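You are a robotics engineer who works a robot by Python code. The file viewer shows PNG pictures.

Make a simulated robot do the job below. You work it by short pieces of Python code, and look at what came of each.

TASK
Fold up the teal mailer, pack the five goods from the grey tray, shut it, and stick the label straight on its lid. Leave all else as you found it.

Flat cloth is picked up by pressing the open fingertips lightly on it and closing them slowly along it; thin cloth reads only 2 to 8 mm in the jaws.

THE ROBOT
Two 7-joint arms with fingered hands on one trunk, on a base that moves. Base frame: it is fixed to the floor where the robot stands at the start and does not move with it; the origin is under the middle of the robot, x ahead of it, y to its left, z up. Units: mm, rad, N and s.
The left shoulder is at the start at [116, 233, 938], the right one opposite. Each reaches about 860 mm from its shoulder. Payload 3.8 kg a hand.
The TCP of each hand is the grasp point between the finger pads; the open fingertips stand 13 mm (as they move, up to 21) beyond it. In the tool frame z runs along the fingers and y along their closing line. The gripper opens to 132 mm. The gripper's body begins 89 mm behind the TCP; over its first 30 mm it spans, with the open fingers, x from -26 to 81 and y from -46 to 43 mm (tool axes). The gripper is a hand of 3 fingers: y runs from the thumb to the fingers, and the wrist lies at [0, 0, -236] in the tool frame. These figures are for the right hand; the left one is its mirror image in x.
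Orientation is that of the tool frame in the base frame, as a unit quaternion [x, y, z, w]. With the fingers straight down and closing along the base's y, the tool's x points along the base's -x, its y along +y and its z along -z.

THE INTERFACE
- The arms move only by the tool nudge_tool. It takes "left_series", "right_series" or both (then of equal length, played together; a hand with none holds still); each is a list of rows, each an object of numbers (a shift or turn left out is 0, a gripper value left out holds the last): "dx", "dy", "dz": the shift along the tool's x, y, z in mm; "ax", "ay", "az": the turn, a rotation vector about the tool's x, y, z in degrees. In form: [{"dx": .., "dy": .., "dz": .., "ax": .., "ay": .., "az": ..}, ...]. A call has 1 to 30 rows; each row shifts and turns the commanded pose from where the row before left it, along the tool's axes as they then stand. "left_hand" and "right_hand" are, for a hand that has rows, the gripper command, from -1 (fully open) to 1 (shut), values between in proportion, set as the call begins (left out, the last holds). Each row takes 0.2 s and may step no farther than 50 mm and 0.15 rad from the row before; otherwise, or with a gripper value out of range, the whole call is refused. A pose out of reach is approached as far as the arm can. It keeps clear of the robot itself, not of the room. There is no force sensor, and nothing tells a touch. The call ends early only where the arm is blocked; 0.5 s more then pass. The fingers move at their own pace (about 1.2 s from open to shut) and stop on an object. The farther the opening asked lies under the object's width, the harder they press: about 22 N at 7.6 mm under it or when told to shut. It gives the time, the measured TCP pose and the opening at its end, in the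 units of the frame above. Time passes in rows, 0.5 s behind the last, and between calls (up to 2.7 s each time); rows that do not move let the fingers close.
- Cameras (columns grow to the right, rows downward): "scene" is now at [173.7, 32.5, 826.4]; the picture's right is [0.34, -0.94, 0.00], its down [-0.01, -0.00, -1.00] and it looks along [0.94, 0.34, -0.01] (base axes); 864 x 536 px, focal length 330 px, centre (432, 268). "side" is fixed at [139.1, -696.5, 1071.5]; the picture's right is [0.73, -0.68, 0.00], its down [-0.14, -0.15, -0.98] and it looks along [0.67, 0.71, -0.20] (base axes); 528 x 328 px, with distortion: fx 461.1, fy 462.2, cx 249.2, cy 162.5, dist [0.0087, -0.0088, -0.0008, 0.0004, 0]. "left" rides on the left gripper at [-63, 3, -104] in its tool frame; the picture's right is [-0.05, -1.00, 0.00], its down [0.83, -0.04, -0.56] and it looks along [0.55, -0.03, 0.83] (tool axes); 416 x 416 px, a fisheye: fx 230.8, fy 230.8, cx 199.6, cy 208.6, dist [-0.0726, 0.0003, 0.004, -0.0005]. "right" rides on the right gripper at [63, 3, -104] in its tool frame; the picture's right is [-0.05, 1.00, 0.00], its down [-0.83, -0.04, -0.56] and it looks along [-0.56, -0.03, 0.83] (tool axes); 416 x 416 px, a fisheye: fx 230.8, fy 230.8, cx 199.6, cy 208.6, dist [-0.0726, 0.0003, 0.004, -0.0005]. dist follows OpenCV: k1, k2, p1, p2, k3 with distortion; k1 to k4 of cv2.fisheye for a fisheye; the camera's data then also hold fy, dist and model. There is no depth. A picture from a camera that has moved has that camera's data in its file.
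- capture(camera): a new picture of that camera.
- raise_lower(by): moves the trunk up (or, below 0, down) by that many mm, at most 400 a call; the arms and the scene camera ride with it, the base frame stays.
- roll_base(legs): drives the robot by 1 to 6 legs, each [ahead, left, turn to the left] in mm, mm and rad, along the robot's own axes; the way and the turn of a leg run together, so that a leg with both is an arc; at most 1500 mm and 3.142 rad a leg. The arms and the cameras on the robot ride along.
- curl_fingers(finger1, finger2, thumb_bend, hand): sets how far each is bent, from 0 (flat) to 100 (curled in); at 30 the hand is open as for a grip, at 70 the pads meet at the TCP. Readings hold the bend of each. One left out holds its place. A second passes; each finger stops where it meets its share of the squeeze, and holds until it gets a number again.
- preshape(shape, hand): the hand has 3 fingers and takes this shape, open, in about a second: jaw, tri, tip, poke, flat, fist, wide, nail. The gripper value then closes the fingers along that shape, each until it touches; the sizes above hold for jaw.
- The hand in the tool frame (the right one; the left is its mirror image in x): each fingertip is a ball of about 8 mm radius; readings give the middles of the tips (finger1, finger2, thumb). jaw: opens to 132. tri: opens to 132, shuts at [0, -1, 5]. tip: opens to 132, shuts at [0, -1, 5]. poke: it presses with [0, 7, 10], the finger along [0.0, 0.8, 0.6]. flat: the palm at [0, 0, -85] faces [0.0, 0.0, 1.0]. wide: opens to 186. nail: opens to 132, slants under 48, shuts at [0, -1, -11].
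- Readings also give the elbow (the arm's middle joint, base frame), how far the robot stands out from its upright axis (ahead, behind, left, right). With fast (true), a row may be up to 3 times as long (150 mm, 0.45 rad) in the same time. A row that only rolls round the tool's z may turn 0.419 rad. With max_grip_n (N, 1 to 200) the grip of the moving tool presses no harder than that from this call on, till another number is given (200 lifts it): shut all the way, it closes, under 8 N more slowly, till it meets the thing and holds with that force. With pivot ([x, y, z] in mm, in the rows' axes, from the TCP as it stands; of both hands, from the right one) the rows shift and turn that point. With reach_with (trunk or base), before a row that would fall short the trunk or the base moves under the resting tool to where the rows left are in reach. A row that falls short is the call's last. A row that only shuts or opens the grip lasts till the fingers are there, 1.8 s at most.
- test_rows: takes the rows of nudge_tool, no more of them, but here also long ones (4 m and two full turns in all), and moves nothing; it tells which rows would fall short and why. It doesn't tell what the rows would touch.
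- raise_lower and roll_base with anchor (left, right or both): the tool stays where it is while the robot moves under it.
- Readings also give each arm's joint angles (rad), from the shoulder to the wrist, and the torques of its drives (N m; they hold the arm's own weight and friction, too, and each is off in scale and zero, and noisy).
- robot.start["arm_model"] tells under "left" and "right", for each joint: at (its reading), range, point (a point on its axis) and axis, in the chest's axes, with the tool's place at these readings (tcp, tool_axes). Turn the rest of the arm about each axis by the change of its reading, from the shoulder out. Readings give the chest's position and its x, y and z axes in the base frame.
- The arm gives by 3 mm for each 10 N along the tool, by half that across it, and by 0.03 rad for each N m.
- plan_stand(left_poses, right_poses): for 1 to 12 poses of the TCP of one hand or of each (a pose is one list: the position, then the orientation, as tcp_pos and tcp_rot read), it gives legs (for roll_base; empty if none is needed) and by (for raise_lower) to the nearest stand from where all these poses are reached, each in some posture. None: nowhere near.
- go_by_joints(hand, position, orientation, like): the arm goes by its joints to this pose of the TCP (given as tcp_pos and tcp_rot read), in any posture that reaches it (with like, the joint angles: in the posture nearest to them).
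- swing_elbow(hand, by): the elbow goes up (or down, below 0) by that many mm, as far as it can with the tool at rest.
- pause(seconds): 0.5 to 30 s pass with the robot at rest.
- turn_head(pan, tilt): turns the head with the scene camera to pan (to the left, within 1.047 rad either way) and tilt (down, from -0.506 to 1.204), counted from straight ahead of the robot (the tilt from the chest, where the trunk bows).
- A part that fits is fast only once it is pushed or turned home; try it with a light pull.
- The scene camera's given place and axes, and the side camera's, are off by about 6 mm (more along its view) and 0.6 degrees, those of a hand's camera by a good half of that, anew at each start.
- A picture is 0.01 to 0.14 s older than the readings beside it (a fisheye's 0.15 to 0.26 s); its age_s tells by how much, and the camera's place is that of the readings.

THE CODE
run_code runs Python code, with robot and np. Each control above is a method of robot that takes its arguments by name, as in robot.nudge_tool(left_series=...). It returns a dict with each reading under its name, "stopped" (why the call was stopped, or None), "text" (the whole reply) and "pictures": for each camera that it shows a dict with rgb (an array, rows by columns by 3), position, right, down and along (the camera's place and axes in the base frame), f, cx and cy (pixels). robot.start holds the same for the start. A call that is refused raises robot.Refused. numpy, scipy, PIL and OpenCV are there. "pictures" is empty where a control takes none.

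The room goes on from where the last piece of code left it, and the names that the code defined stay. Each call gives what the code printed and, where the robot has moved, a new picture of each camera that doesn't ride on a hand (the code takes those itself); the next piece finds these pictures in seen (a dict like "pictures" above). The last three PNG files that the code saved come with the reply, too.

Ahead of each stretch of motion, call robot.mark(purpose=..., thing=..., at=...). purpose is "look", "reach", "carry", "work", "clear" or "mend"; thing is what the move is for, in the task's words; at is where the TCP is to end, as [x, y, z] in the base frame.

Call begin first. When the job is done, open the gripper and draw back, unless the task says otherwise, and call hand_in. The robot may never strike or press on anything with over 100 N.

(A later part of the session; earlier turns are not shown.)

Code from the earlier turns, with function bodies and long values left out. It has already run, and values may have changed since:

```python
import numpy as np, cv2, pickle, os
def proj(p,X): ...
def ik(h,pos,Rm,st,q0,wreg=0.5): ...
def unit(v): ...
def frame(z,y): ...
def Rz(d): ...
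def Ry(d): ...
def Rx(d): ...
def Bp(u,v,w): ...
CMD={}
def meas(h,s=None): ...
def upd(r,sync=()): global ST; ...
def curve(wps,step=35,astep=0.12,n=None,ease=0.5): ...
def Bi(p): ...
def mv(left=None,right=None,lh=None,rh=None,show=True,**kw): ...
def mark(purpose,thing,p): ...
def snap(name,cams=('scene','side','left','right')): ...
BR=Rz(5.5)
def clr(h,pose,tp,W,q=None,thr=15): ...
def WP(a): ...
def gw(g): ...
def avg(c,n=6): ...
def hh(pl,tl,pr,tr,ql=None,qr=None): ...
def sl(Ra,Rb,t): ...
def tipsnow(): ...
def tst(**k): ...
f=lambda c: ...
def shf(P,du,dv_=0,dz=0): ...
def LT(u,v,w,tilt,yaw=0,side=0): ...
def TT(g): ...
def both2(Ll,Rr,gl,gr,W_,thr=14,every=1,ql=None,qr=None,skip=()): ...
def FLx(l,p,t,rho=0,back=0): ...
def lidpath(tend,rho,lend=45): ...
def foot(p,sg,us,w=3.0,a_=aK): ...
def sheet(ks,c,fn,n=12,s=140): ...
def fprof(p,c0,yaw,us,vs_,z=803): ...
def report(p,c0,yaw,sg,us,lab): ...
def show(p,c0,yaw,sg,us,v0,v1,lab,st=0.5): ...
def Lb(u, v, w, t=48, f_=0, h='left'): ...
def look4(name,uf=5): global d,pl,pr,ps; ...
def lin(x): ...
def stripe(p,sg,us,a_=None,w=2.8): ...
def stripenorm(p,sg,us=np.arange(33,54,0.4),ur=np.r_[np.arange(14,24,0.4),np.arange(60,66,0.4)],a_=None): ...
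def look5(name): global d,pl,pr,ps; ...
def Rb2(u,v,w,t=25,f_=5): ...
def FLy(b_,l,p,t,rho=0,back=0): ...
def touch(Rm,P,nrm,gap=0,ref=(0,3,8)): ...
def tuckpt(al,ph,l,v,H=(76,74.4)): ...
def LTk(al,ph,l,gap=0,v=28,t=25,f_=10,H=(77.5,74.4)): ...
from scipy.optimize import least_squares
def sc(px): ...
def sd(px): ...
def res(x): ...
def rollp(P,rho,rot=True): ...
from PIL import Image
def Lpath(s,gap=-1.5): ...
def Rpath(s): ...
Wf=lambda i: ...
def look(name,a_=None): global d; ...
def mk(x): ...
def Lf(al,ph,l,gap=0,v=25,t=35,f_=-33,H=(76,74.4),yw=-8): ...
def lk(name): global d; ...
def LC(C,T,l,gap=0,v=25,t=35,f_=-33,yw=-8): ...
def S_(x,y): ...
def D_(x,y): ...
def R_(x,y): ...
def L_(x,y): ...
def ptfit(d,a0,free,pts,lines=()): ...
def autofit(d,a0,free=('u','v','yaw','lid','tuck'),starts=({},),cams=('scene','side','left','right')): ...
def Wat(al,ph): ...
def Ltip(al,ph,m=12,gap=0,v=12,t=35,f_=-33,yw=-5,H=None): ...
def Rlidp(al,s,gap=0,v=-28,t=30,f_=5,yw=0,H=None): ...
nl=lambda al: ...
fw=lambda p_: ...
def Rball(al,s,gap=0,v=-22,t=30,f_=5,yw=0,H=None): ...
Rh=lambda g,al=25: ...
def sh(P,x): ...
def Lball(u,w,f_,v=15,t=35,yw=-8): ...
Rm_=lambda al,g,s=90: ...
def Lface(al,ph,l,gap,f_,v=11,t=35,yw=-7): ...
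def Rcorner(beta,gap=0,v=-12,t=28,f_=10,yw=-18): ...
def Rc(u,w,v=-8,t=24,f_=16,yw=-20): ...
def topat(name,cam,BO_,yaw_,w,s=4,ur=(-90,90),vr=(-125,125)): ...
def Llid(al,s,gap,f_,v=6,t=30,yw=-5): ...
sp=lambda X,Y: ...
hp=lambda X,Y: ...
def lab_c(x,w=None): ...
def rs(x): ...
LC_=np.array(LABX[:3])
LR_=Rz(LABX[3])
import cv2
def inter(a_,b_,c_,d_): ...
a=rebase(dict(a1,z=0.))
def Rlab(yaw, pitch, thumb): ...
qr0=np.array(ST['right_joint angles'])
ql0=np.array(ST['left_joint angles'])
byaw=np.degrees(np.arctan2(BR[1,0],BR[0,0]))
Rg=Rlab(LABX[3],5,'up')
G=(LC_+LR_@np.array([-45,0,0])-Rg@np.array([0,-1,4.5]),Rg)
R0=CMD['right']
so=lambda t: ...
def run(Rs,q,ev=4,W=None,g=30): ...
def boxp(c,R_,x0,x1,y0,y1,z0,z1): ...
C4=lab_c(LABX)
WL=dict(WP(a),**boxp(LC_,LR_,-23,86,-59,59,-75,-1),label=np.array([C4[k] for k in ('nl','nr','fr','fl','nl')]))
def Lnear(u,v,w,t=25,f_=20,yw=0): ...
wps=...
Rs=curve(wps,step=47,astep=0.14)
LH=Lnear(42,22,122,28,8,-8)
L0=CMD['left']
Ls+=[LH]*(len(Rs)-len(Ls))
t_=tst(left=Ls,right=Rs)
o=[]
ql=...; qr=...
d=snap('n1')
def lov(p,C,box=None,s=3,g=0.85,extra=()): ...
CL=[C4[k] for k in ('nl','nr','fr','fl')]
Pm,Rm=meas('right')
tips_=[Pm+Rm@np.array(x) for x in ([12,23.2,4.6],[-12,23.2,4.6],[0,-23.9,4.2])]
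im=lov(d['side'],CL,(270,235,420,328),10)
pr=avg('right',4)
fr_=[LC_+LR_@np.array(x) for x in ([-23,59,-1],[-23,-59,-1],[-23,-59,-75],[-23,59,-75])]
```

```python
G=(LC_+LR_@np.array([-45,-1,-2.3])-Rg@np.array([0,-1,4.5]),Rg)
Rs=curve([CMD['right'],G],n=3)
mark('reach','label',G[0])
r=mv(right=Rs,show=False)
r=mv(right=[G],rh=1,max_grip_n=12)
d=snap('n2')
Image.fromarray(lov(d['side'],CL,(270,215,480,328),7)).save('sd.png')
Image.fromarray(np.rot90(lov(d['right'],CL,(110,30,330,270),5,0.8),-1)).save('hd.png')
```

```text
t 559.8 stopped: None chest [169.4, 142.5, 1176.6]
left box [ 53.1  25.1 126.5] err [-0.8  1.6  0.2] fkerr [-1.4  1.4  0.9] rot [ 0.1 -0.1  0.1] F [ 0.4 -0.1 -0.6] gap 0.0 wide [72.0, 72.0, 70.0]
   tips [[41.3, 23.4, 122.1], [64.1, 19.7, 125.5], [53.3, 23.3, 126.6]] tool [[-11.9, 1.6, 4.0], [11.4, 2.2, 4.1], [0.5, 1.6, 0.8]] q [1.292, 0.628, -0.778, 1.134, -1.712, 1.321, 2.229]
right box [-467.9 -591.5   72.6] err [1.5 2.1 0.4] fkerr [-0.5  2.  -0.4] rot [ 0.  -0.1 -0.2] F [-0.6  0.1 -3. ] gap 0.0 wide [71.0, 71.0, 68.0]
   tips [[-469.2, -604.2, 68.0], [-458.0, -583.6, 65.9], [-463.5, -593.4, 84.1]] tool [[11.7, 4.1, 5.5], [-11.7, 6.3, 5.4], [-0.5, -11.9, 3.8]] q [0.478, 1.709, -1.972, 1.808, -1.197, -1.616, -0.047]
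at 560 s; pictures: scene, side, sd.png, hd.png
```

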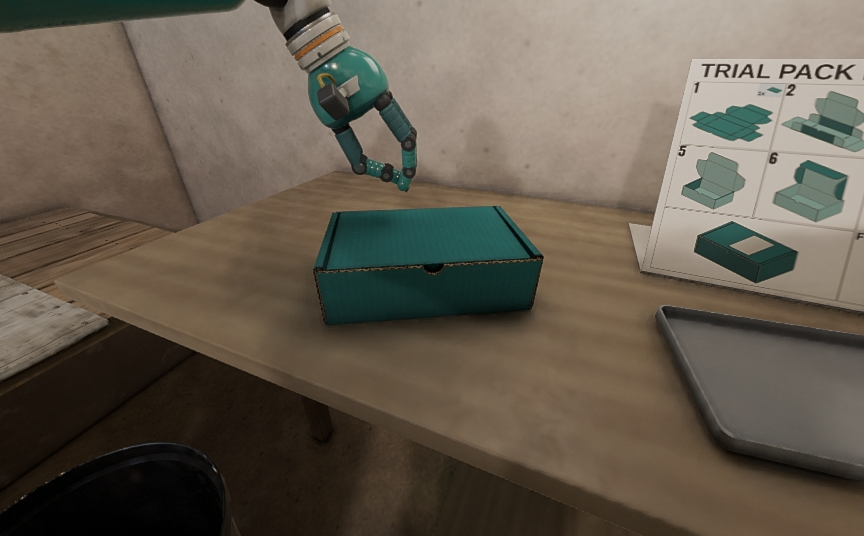

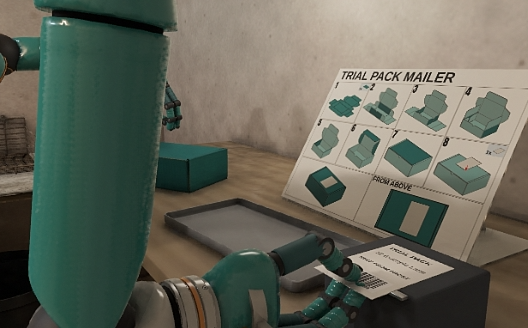

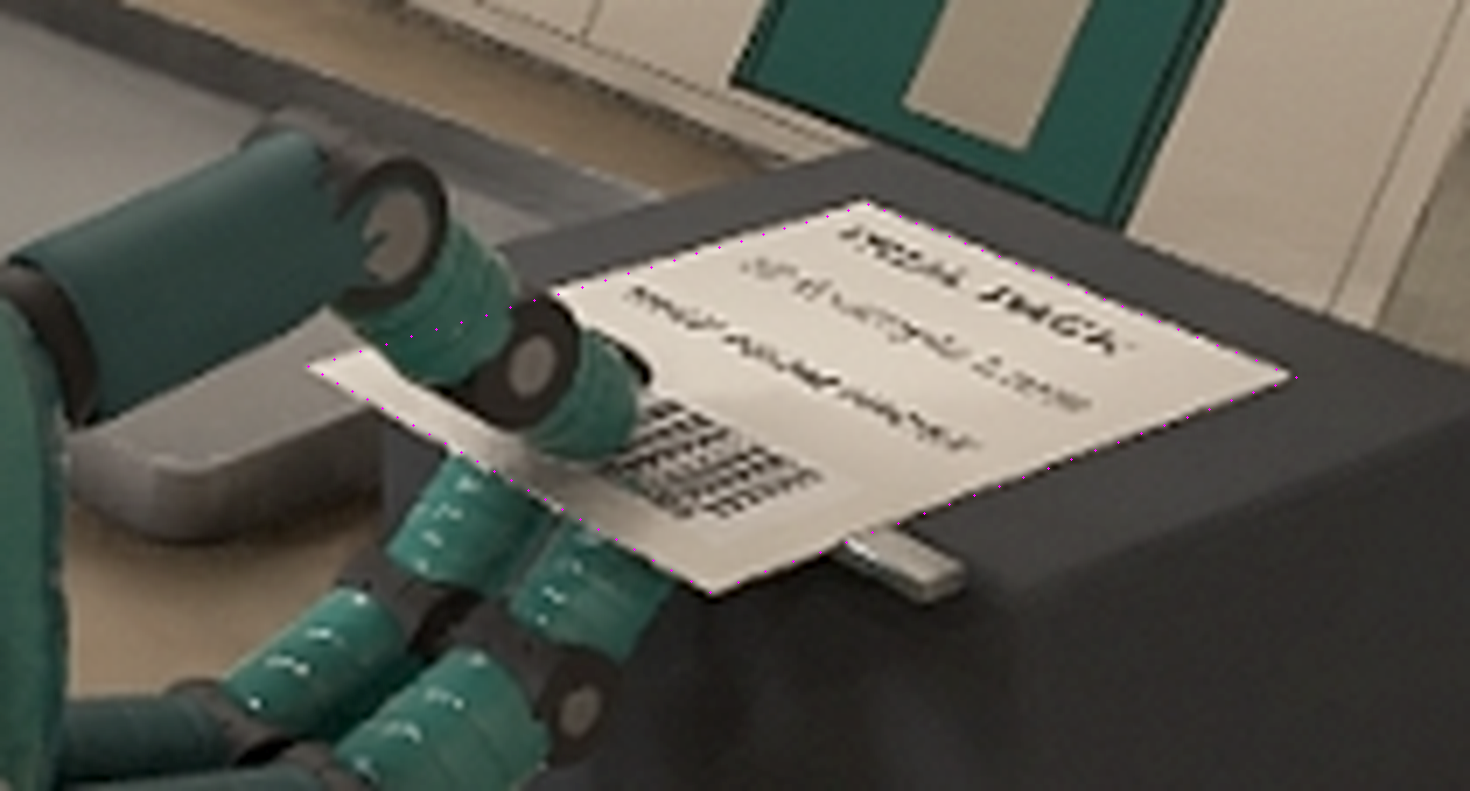

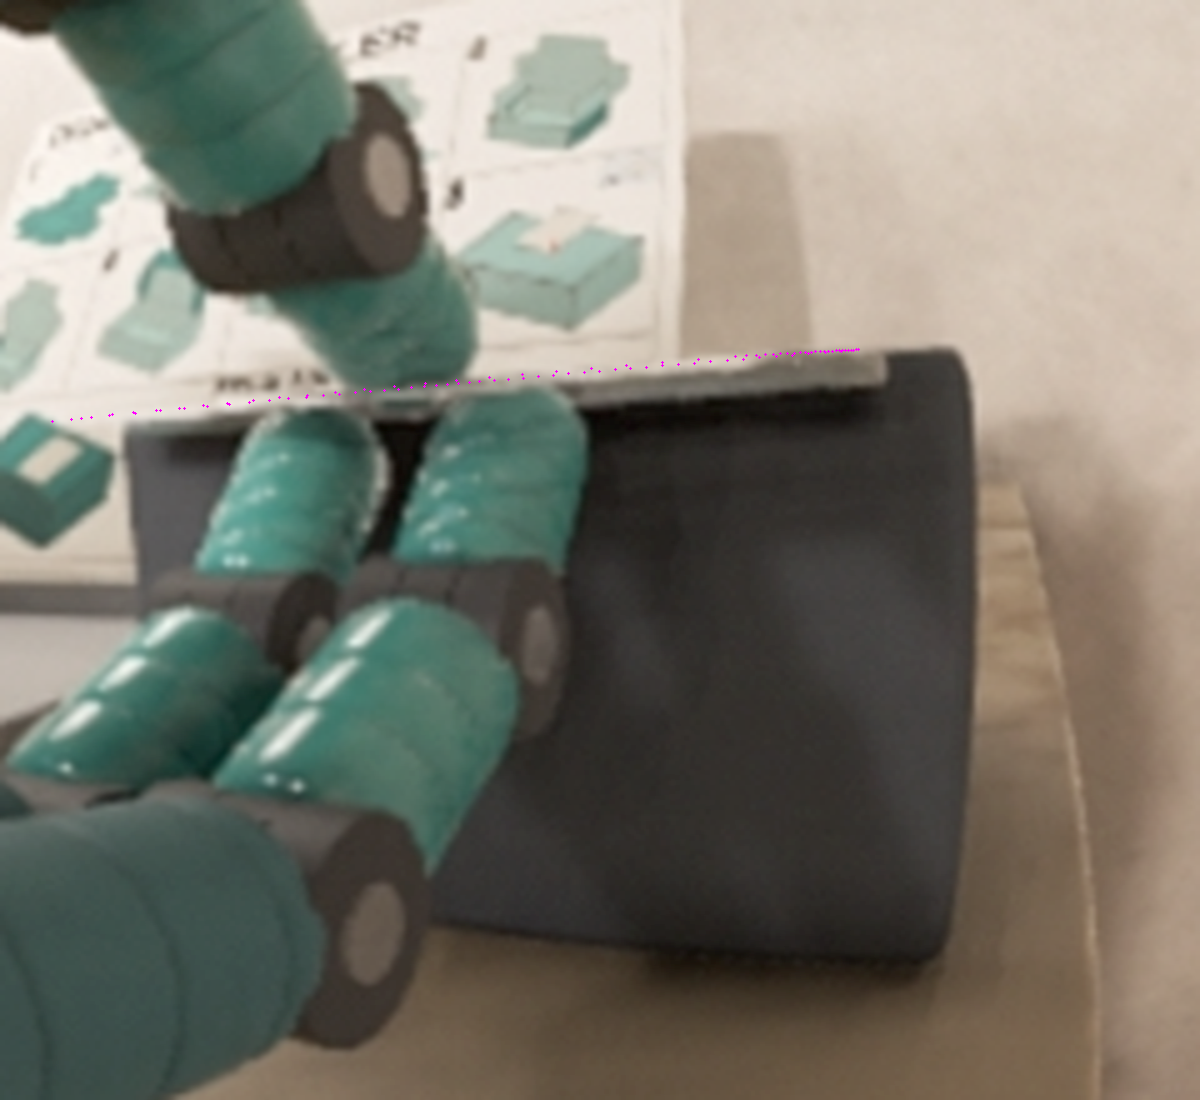

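```python
Rs=[(G[0]+LR_@np.array(x),Rg) for x in ([-3,0,1.5],[-8,0,4],[-15,1,9],[-22,3,16],[-26,6,25])]
mark('carry','label: off its dispenser',Rs[-1][0])
r=mv(right=Rs)
d=snap('n3')
Image.fromarray(lov(d['side'],None,(250,185,480,328),6.5)).save('sd.png')
Image.fromarray(np.rot90(lov(d['right'],None,(110,30,330,270),5,0.8),-1)).save('hd.png')
```

```text
t 561.8 stopped: None chest [169.5, 142.5, 1176.6]
left box [ 53.2  25.2 126.6] err [-0.6  1.7  0.3] fkerr [-0.6  2.5  1.1] rot [ 0.2 -0.1  0.2] F [ 0.4  0.1 -0.2] gap 0.0 wide [73.0, 72.0, 70.0]
   tips [[41.5, 23.5, 122.2], [64.2, 19.7, 125.6], [53.4, 23.3, 126.7]] tool [[-11.9, 1.6, 4.0], [11.4, 2.2, 4.1], [0.5, 1.6, 0.8]] q [1.292, 0.63, -0.778, 1.134, -1.712, 1.321, 2.229]
right box [-487.9 -574.6   98.4] err [1.5 1.2 1.2] fkerr [0.4 1.7 0.6] rot [0.3 0.1 0.3] F [-0.6 -0.1 -3.7] gap 0.6 wide [72.0, 72.0, 69.0]
   tips [[-489.8, -587.1, 94.9], [-479.3, -566.3, 92.9], [-485.0, -576.0, 107.2]] tool [[11.9, 3.0, 4.6], [-11.4, 5.2, 4.0], [-0.2, -9.1, 2.4]] q [0.447, 1.791, -1.988, 1.918, -1.253, -1.658, -0.072]
at 562 s; pictures: scene, side, sd.png, hd.png
```

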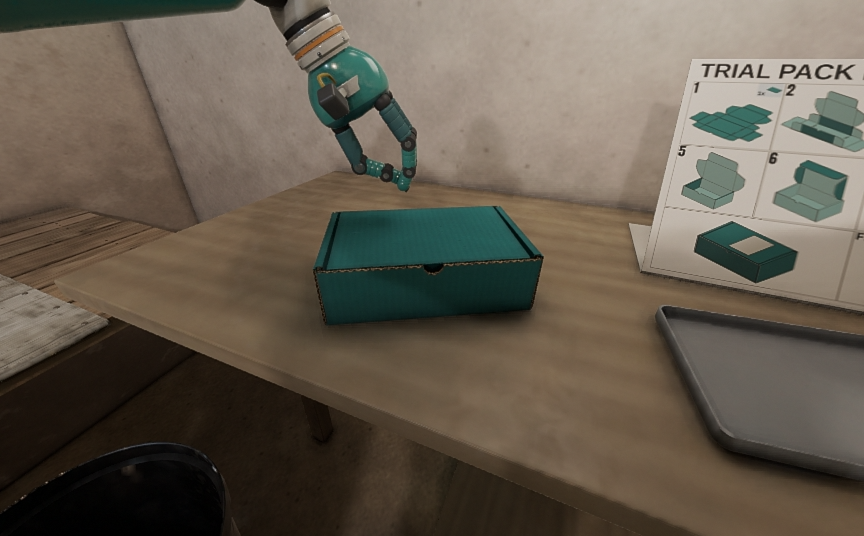

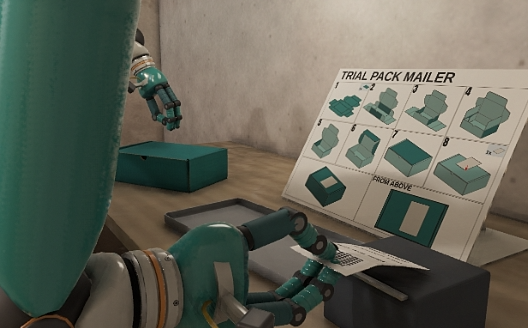

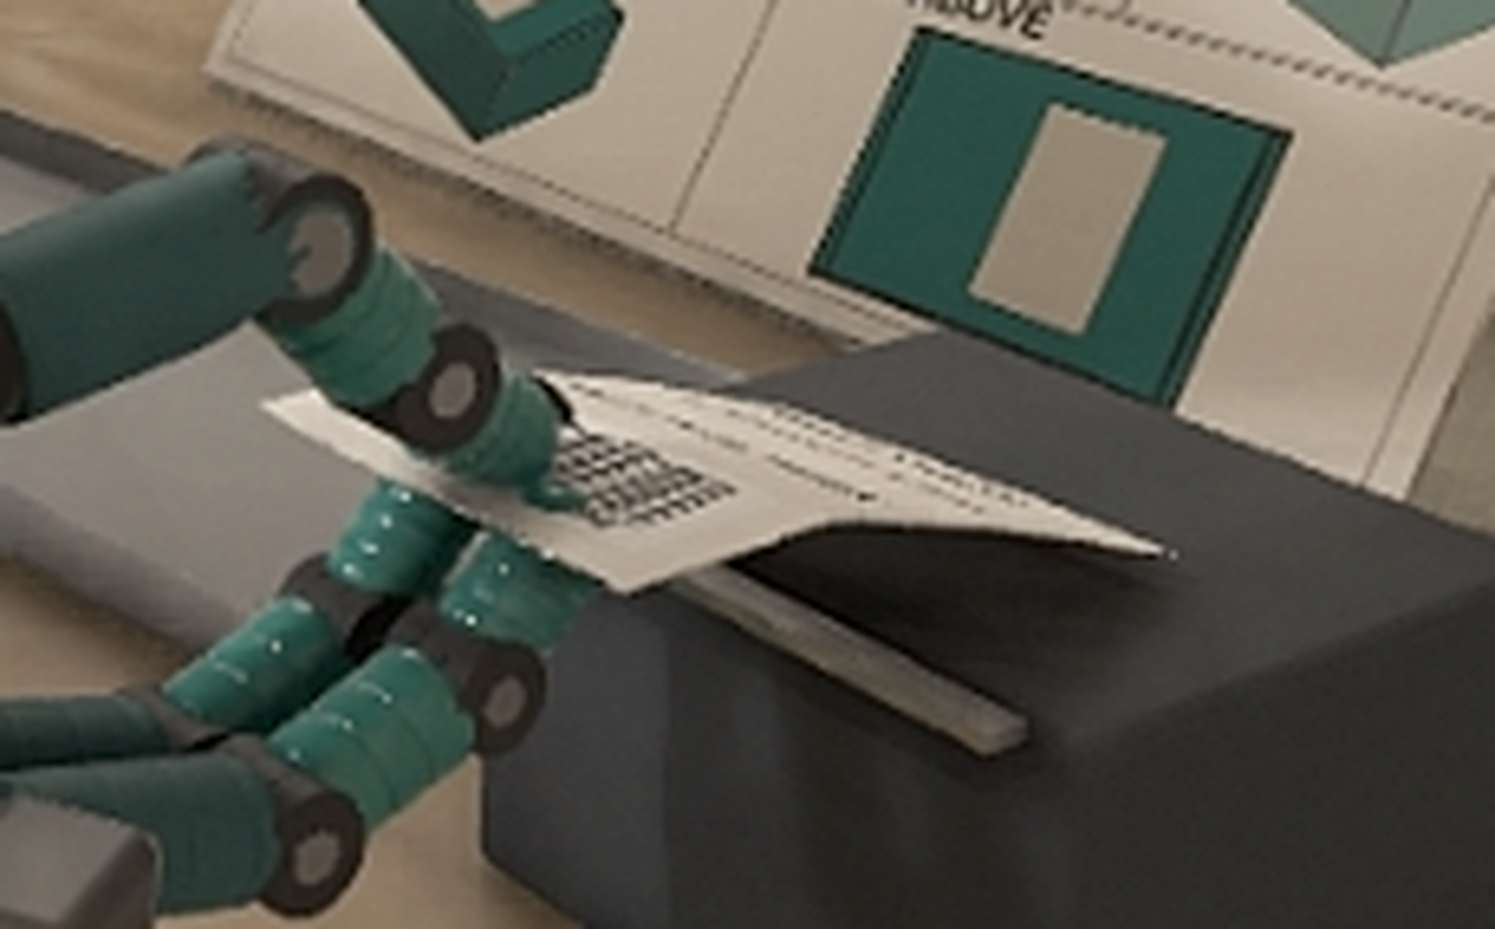

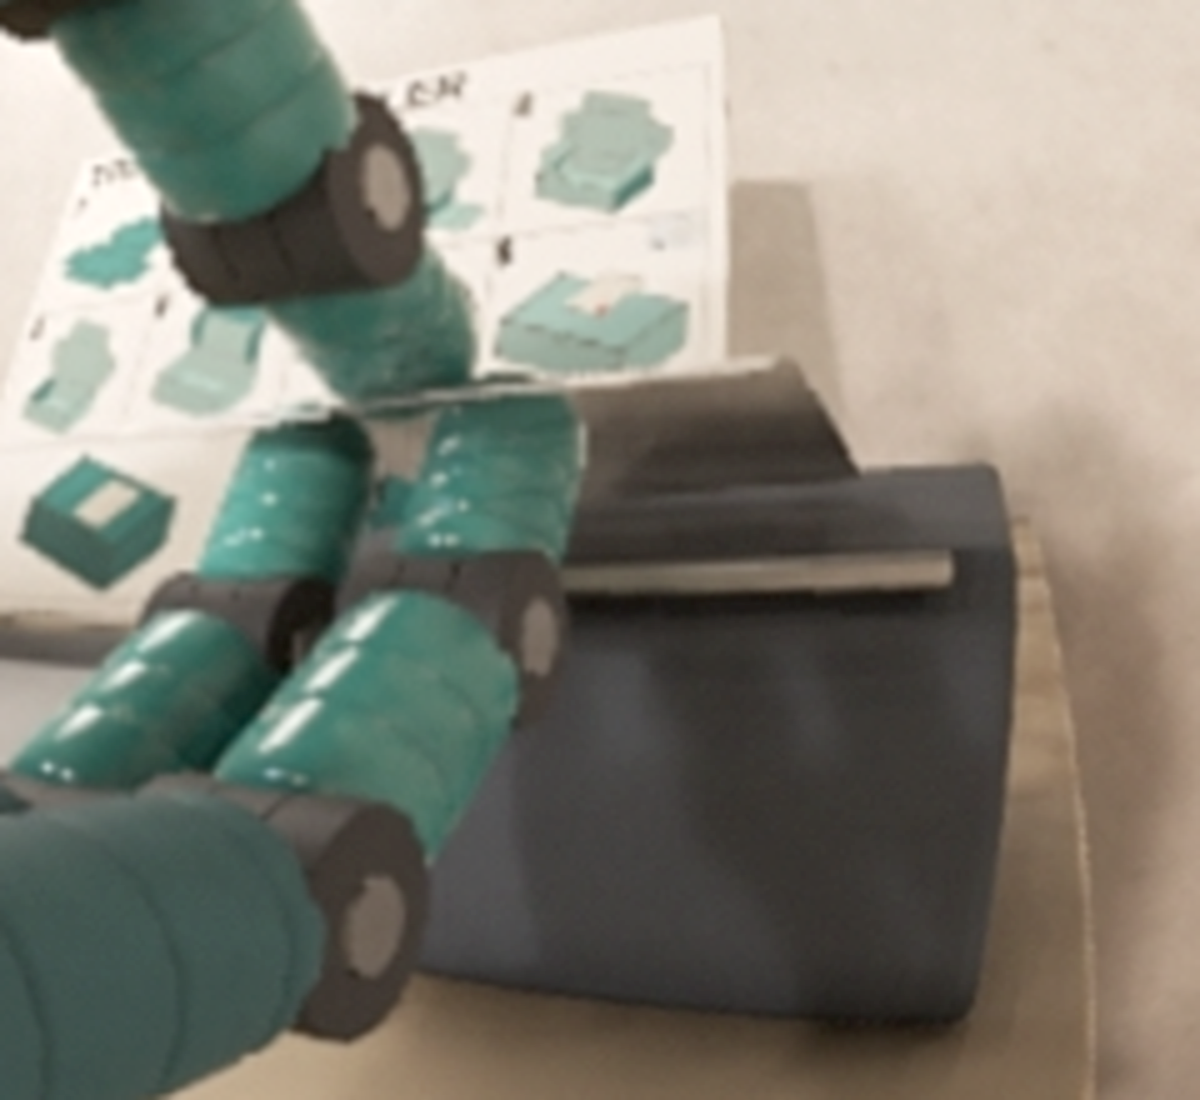

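```python
R1=(np.array([488,-385,952.]),Rz(3)@Rg)
Rs=curve([CMD['right'],(CMD['right'][0]+[3,12,35],Rz(0.7)@Rg),R1],n=5)
t_=tst(right=Rs);print(t_)
if 'every row' in t_:
    mark('carry','label',R1[0])
    r=mv(right=Rs)
    d=snap('n4')
    x,y=np.ravel(proj(d['side'],R1[0]));x,y=int(x),int(y)
    Image.fromarray(lov(d['side'],None,(x-70,y-50,x+130,y+80),7.5)).save('sd.png')
    Image.fromarray(np.rot90(lov(d['right'],None,(110,30,330,270),5,0.8),-1)).save('hd.png');print(x-70,y-50)
```

```text
every row is in reach
t 565.9 stopped: None chest [169.3, 142.4, 1176.6]
left box [ 53.   25.  126.6] err [-0.9  1.6  0.3] fkerr [-1.5  1.3  1. ] rot [-0.1 -0.1  0. ] F [ 0.4  0.  -0.3] gap 0.0 wide [73.0, 72.0, 70.0]
   tips [[41.2, 23.3, 122.2], [64.0, 19.6, 125.7], [53.2, 23.2, 126.7]] tool [[-11.9, 1.6, 4.0], [11.4, 2.2, 4.1], [0.5, 1.6, 0.8]] q [1.292, 0.628, -0.778, 1.134, -1.712, 1.321, 2.229]
right box [-433.8 -513.2  154.5] err [2.3 2.2 2.7] fkerr [0.5 2.2 2.3] rot [-0.   0.2  0.3] F [-0.2 -0.  -3.5] gap 0.4 wide [72.0, 72.0, 69.0]
   tips [[-435.1, -525.8, 151.1], [-425.7, -504.5, 148.9], [-430.8, -514.4, 163.3]] tool [[11.9, 3.0, 4.6], [-11.4, 5.2, 4.0], [-0.2, -9.1, 2.4]] q [0.508, 1.974, -1.894, 2.243, -1.292, -1.531, -0.279]
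217 132
at 566 s; pictures: scene, side, sd.png, hd.png
```

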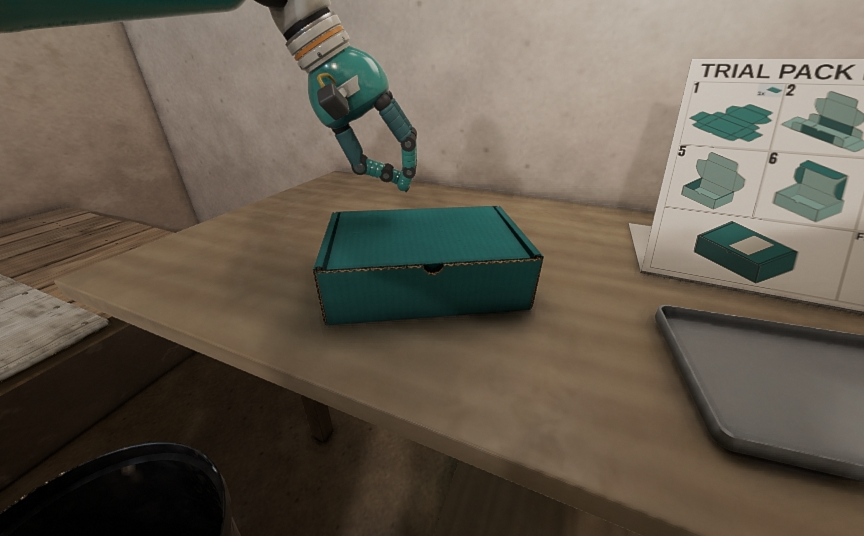

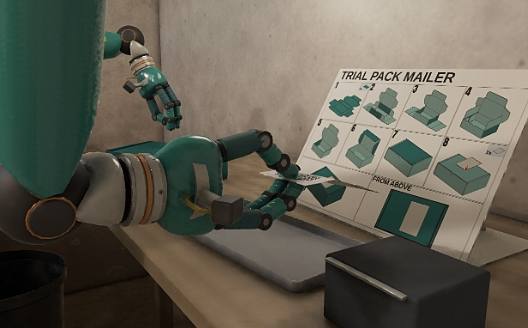

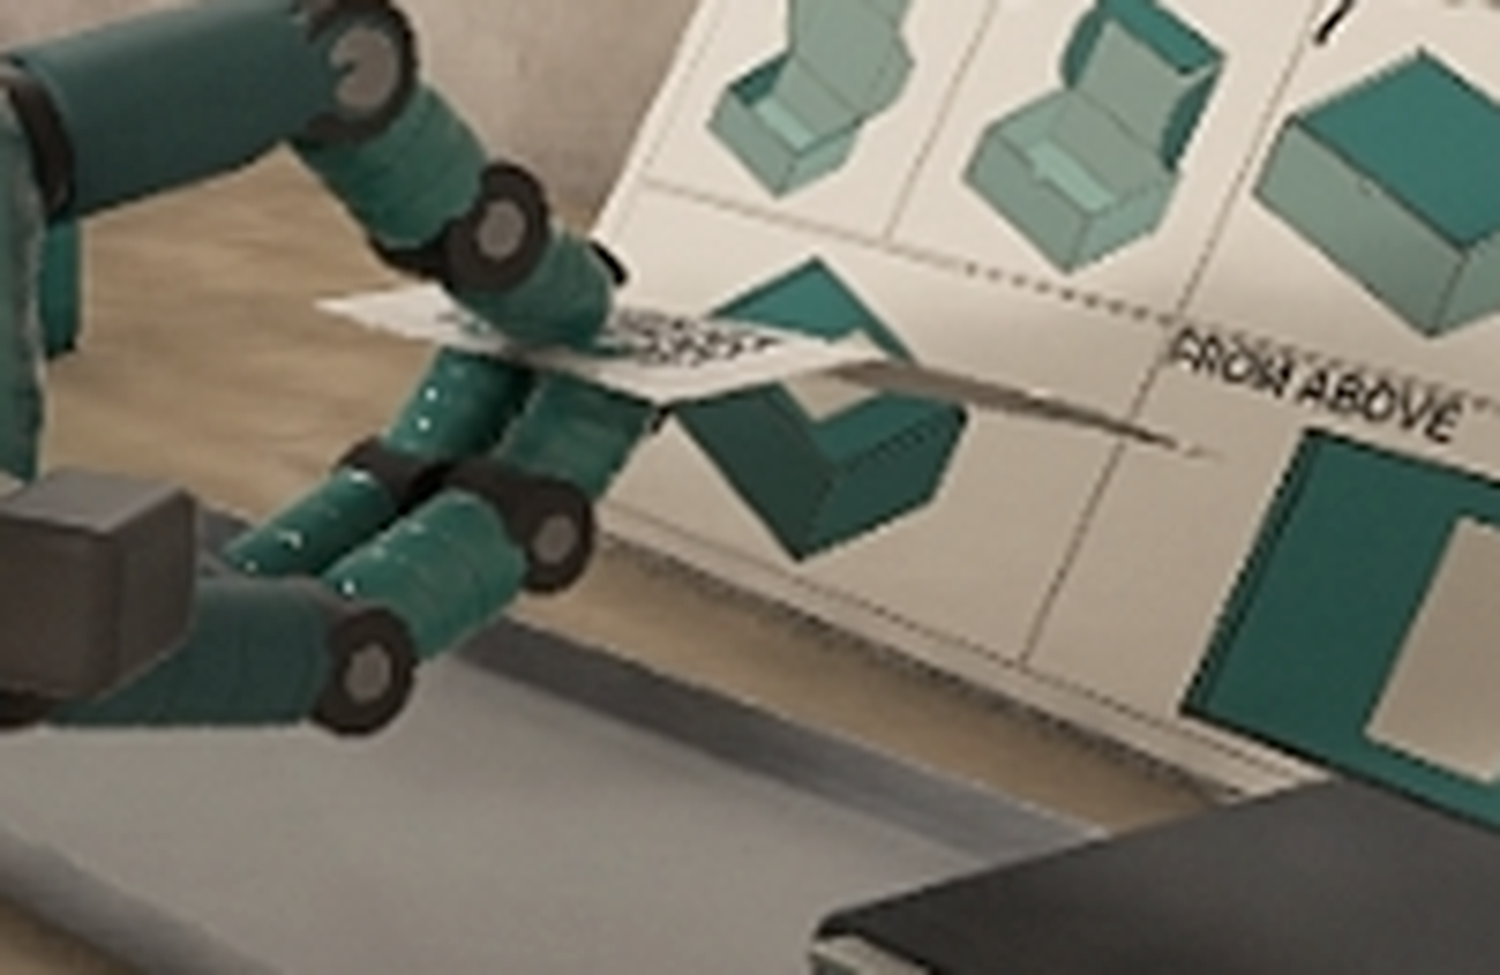

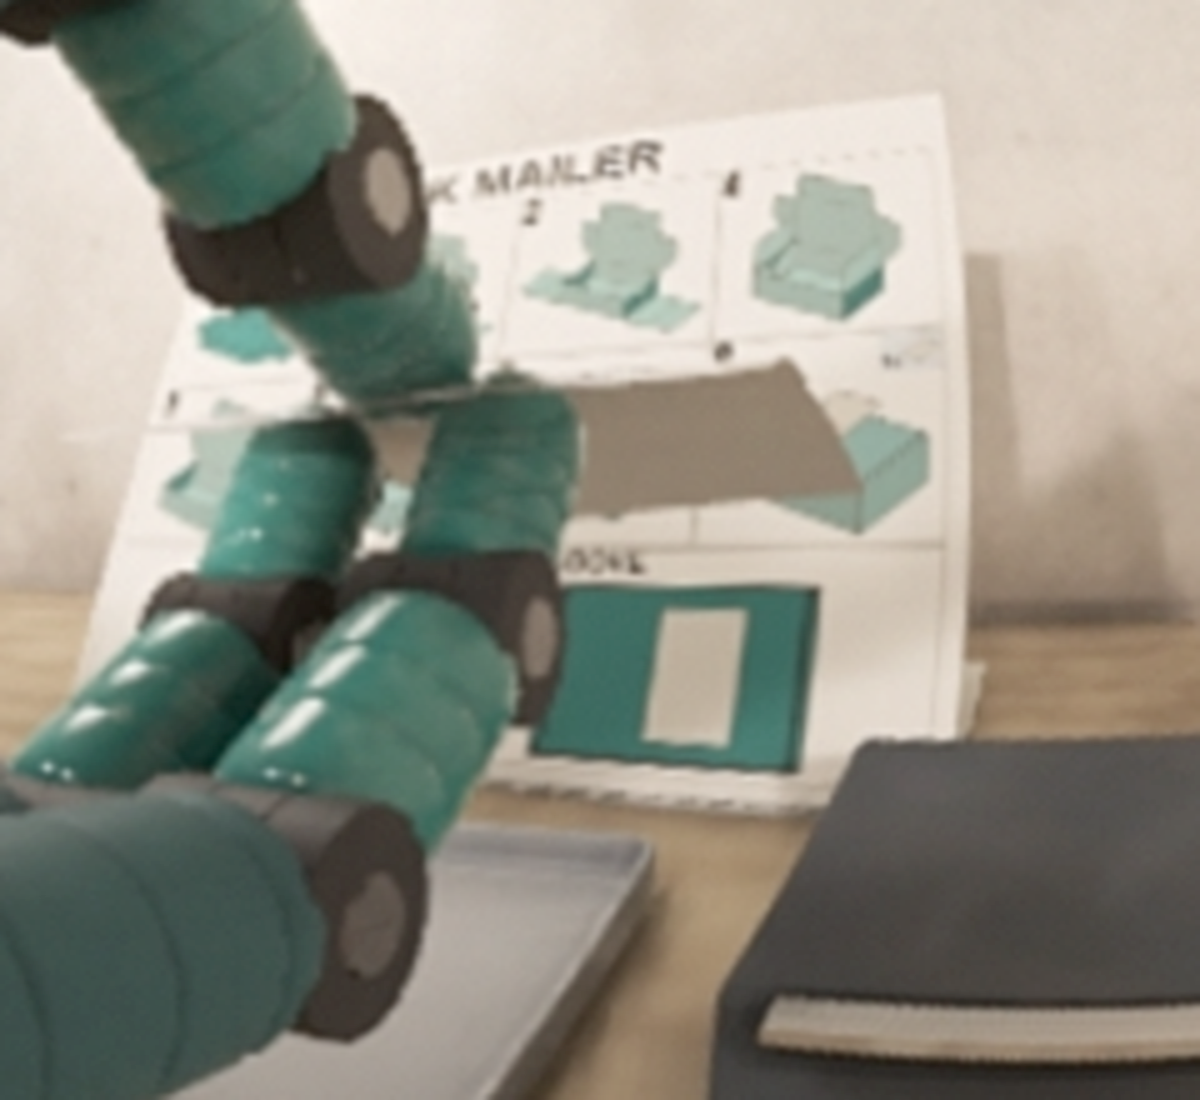

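```python
s4=lambda X,Y:('side',(217+X/7.5-0.5,132+Y/7.5-0.5))
r4=lambda X,Y:('right',(110+Y/5-0.5,30+(1199-X)/5-0.5))
LW,LLn=75.0,113.0
def labpts(x,pose):
    """label outline in the world; x: dx,dy,dz of near-edge middle (hand axes: ahead,left,up), yaw,pitch,roll, l1, k1, k2"""
    Pm,Rm=pose;A_=Rm@frame((1,0,0),(0,0,-1)).T   # columns: ahead,left,up
    o=Pm+A_@np.array(x[:3]);R_=A_@Rz(x[3])@Ry(x[4])@Rx(x[5]);l1=x[6];l2=(LLn-l1)/2
    C=[o,o+R_@[l1,0,0]];C.append(C[-1]+R_@Ry(x[7])@[l2,0,0]);C.append(C[-1]+R_@Ry(x[7]+x[8])@[l2,0,0])
    return [c+R_@[0,LW/2,0] for c in C],[c-R_@[0,LW/2,0] for c in C]
def segd(p,A_,B_,px):
    Q=np.array([np.ravel(proj(p,A_*(1-t)+B_*t)) for t in np.linspace(-0.1,1.1,13)])
    m=np.argmin(np.linalg.norm((Q[:-1]+Q[1:])/2-px,axis=1));tg=unit(Q[m+1]-Q[m]);dd=np.array(px)-Q[m];return tg[0]*dd[1]-tg[1]*dd[0]
pose4=meas('right');d4=d
def rs(x):
    Lf_,Rt_=labpts(x,pose4);o=[]
    for P,(c,px) in [(Lf_[0],s4(312,303)),(Rt_[0],s4(660,402)),(Rt_[3],s4(1215,455)),(Rt_[1],s4(895,358)),(Rt_[3],r4(862,487)),(Rt_[1],r4(790,358)),(Lf_[0],r4(62,442))]:
        o+=list(np.ravel(proj(d4[c],P))-px)
    c,px=r4(600,515);o.append(segd(d4[c],Lf_[3],Rt_[3],px))
    c,px=r4(830,420);o.append(segd(d4[c],Rt_[1],Rt_[2],px))
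    o.append(x[8]*0.1)
    return np.array(o)
s_=least_squares(rs,[-7,0,2.5,0,-5,0,38,20,3],loss='soft_l1');print(s_.x.round(1),s_.fun.round(1));XL=s_.x
Lf_,Rt_=labpts(XL,pose4);poly=Lf_+Rt_[::-1]
print((pose4[1].T@((Lf_[3]+Rt_[3])/2-pose4[0])).round(1))
Image.fromarray(lov(d4['side'],poly,(217,132,417,262),7.5)).save('sd.png')
Image.fromarray(np.rot90(lov(d4['right'],poly,(110,30,330,270),5,0.8),-1)).save('hd.png')
```

```text
[-9.5 -0.4  1.1 -0.4 -3.2 -2.7 43.2 16.4  3.2] [ 0.5  1.9 -0.3 -0.6 -0.5  0.6  0.1  0.6 -0.   0.  -0.3 -0.  -0.2 -0.2  0.7 -0.2  0.3]
[  2.2  14.4 101.1]
at 566 s; pictures: sd.png, hd.png
```

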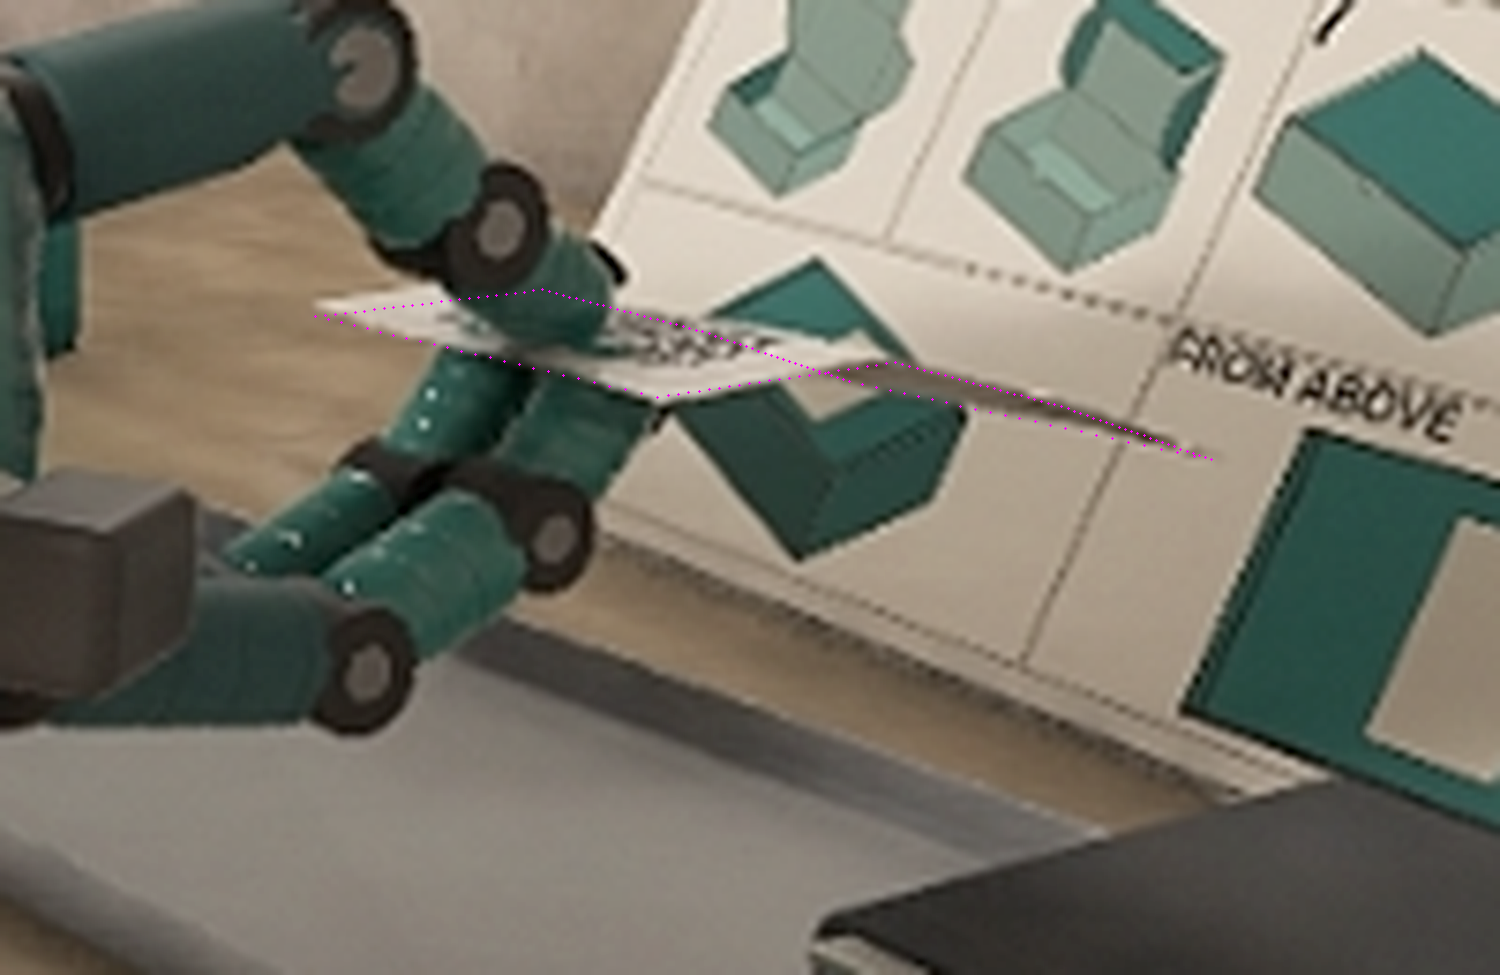

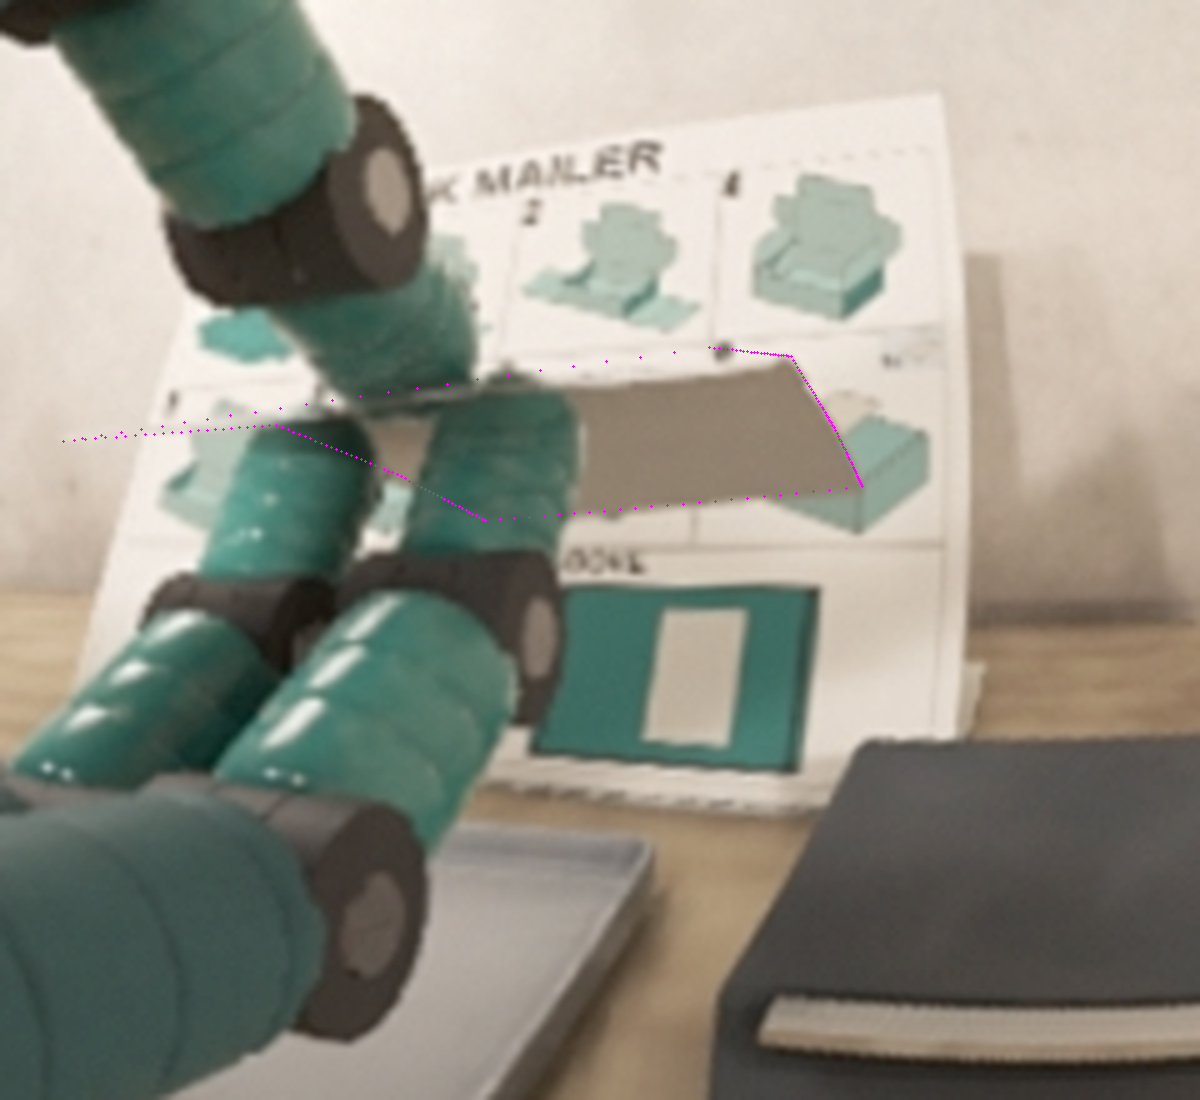

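```python
def place_pose(XL,p,far,yaw_extra=0):
    """R pose that puts the label's far edge middle at box point far, edge level and along v"""
    def mk(x): return Rz(byaw+x[0])@Ry(p)@Rx(x[1])@frame((1,0,0),(0,0,-1))
    def rs(x):
        Lf_,Rt_=labpts(XL,(np.zeros(3),mk(x)));e=(BR@Rz(yaw_extra)).T@(Lf_[3]-Rt_[3]);return [e[0],e[2]]
    x=least_squares(rs,[0,0]).x;Rm=mk(x);Lf_,Rt_=labpts(XL,(np.zeros(3),Rm))
    return (Bp(*far)-(Lf_[3]+Rt_[3])/2,Rm),x
qr0=np.array(ST['right_joint angles']);ql0=np.array(ST['left_joint angles'])
WB=WP(dict(a,lid=90))
for p in (15,17,19):
    P,x=place_pose(XL,p,(57.5,-20,75.3));print(p,x.round(1),Bi(P[0]).round(1),f(clr('right',P,TT(0),WB,None,30)),f(clr('right',P,TT(14),WB,None,30)))
PH,x=place_pose(XL,17,(56,-20,87.5))
R0=CMD['right'];so=lambda t:sl(R0[1],PH[1],t)
Rs=curve([R0,(np.array([580,-245,950.]),so(0.2)),(np.array([668,-60,948.]),so(0.5)),(Bp(*(Bi(PH[0])+[-10,-80,10])),so(0.9)),PH],step=42,astep=0.12)
t_=tst(right=Rs);print(len(Rs),t_)
q=qr0.copy()
for i,P in enumerate(Rs):
    q,e=ik('right',*P,ST,q,0.5);Lf_,Rt_=labpts(XL,P);Wl=dict(label=np.array(Lf_[1:]+Rt_[:0:-1]+[Lf_[1]])[[0,2,3,5,6]])
    if i%2==0 or i>len(Rs)-5: print(i,P[0].round(0),q.round(2),f(clr('right',P,TT(0),WB,q,30)),hh(CMD['left'],TT(0),P,TT(0),ql0,q)[0],f(clr('left',CMD['left'],TT(0),Wl,ql0,40)),Bi(Lf_[3]).round(0))
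```

```text
15 [0.5 2.9] [-36.4 -19.4 115.4] {'f': (-0.1, 'f1.4'), 'lid': (4.0, 'f1.4'), 'tuck': (4.0, 'f1.4')} {'f': (-1.1, 'f1.6'), 'lid': (2.5, 'f1.6'), 'tuck': (2.5, 'f1.6')}
17 [0.6 2.9] [-35.  -19.4 118.7] {'f': (3.8, 'f1.4'), 'lid': (7.7, 'f1.4'), 'tuck': (7.7, 'f1.4')} {'f': (3.2, 'f1.4'), 'lid': (7.0, 'f1.6'), 'tuck': (7.0, 'f1.6')}
19 [0.6 2.9] [-33.4 -19.4 121.9] {'f': (8.1, 'f1.4'), 'lid': (11.9, 'f1.4'), 'tuck': (11.9, 'f1.4')} {'f': (7.1, 'f1.4'), 'lid': (11.1, 'f1.4'), 'tuck': (11.1, 'f1.4')}
20 every row is in reach
0 [ 499. -370.  952.] [ 0.53  1.96 -1.87  2.26 -1.27 -1.51 -0.32] {} 651.4 {} [-316. -515.  126.]
2 [ 528. -329.  951.] [ 0.59  1.92 -1.82  2.34 -1.19 -1.45 -0.46] {} 602.2 {} [-276. -482.  124.]
4 [ 563. -275.  950.] [ 0.68  1.84 -1.76  2.42 -1.07 -1.4  -0.64] {} 539.5 {} [-227. -437.  122.]
6 [ 599. -211.  950.] [ 0.79  1.7  -1.69  2.47 -0.9  -1.38 -0.85] {} 467.1 {} [-173. -382.  119.]
8 [ 634. -139.  949.] [ 0.91  1.51 -1.63  2.47 -0.71 -1.41 -1.04] {} 388.2 {} [-119. -319.  116.]
10 [666. -64. 948.] [ 1.02  1.29 -1.58  2.41 -0.53 -1.44 -1.18] {} 307.4 {} [ -67. -251.  113.]
12 [699.  10. 946.] [ 1.13  1.1  -1.53  2.3  -0.38 -1.42 -1.26] {} 227.9 {} [ -15. -183.  108.]
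14 [726.  80. 944.] [ 1.21  0.93 -1.51  2.15 -0.27 -1.37 -1.31] {} 155.8 {} [  29. -117.  103.]
16 [732. 142. 940.] [ 1.26  0.78 -1.49  2.04 -0.2  -1.35 -1.35] {'f': (25.8, 'f1.4'), 'lid': (29.6, 'f1.4'), 'tuck': (29.6, 'f1.4')} 100.4 {} [ 51. -55.  98.]
17 [729. 168. 937.] [ 1.27  0.7  -1.49  2.   -0.19 -1.36 -1.36] {'f': (21.5, 'f1.4'), 'lid': (25.2, 'f1.4'), 'tuck': (25.2, 'f1.4')} 80.1 {'label': (36.0, 'f2.14')} [ 55. -27.  94.]
18 [724. 191. 934.] [ 1.28  0.64 -1.49  1.97 -0.18 -1.37 -1.37] {'f': (18.0, 'f1.4'), 'lid': (21.7, 'f1.4'), 'tuck': (21.7, 'f1.4')} 66.2 {'label': (17.4, 'f2.14')} [56. -3. 91.]
19 [718. 209. 931.] [ 1.29  0.59 -1.49  1.94 -0.17 -1.39 -1.37] {'f': (15.5, 'f1.4'), 'lid': (19.2, 'f1.4'), 'tuck': (19.2, 'f1.4')} 56.8 {'label': (13.4, 'f2.14')} [56. 17. 88.]
at 569 s; pictures: scene, side
```

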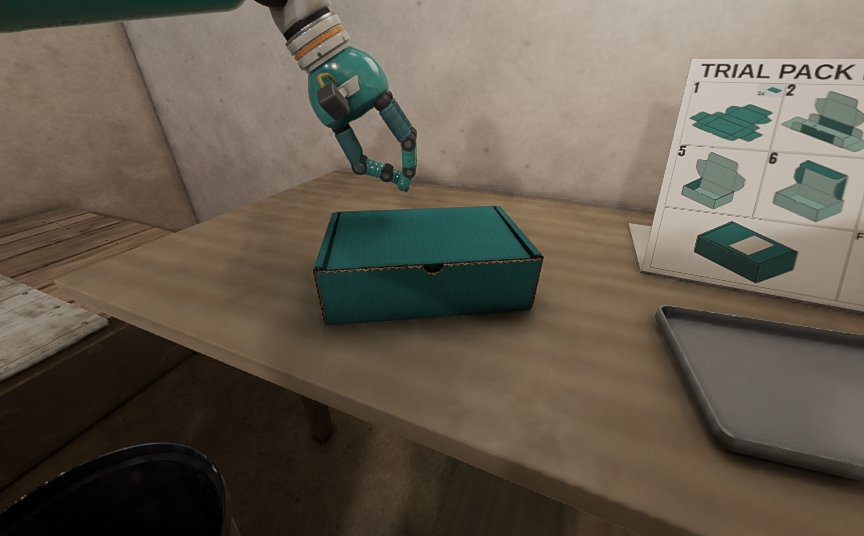

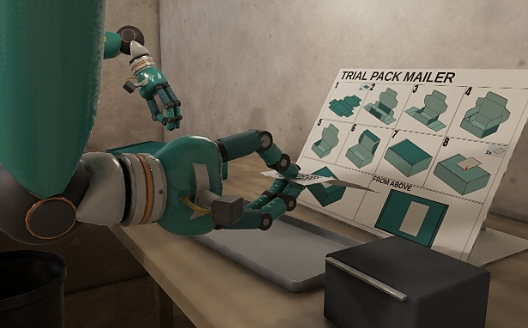

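```python
ref_sc=avg('scene',4);ref_L=avg('left',4)
mark('carry','label',PH[0])
r=mv(right=Rs)
d=snap('n5');pose5=meas('right');d5=d
Lf_,Rt_=labpts(XL,pose5);poly=Lf_+Rt_[::-1]
tgt=[Bp(57.5,17.5,75.3),Bp(57.5,-57.5,75.3),Bp(-55.5,-57.5,73),Bp(-55.5,17.5,73)]
Image.fromarray(lov(d['scene'],poly,(330,140,570,320),6,0.8,[(tgt,(255,255,0))])).save('sc.png')
Image.fromarray(np.hstack([lov(d['left'],poly,(40,0,300,260),3.5,0.9,[(tgt,(255,255,0))]),np.rot90(lov(d['right'],poly,(100,20,360,280),3.5,0.8,[(tgt,(255,255,0))]),-1)])).save('hd.png')
Image.fromarray(lov(d['side'],poly,(80,90,250,200),8,0.8,[(tgt,(255,255,0))])).save('sd.png')
```

```text
t 576.1 stopped: None chest [168.6, 141.5, 1178.1]
left box [ 53.   24.9 126.7] err [-0.8  1.4  0.4] fkerr [-1.1  1.4  0.1] rot [-0.1 -0.1  0. ] F [0.2 0.4 0.3] gap 0.0 wide [73.0, 72.0, 70.0]
   tips [[41.3, 23.2, 122.3], [64.0, 19.5, 125.8], [53.3, 23.1, 126.8]] tool [[-11.9, 1.6, 4.0], [11.4, 2.2, 4.1], [0.5, 1.6, 0.8]] q [1.286, 0.623, -0.782, 1.122, -1.71, 1.318, 2.222]
right box [-34.1 -19.1 131.5] err [2.4 0.3 0.6] fkerr [ 1.7 -0.7  1.2] rot [-0.2 -0.1 -0.1] F [-1.9 -0.3 -2.6] gap 0.4 wide [72.0, 72.0, 69.0]
   tips [[-30.6, -31.4, 127.7], [-32.5, -6.6, 126.9], [-27.6, -18.9, 139.9]] tool [[12.4, 2.1, 4.4], [-12.3, 4.5, 2.9], [-0.6, -9.9, 3.8]] q [1.312, 0.585, -1.527, 1.927, -0.159, -1.388, -1.337]
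at 577 s; pictures: scene, side, sc.png, hd.png, sd.png
```

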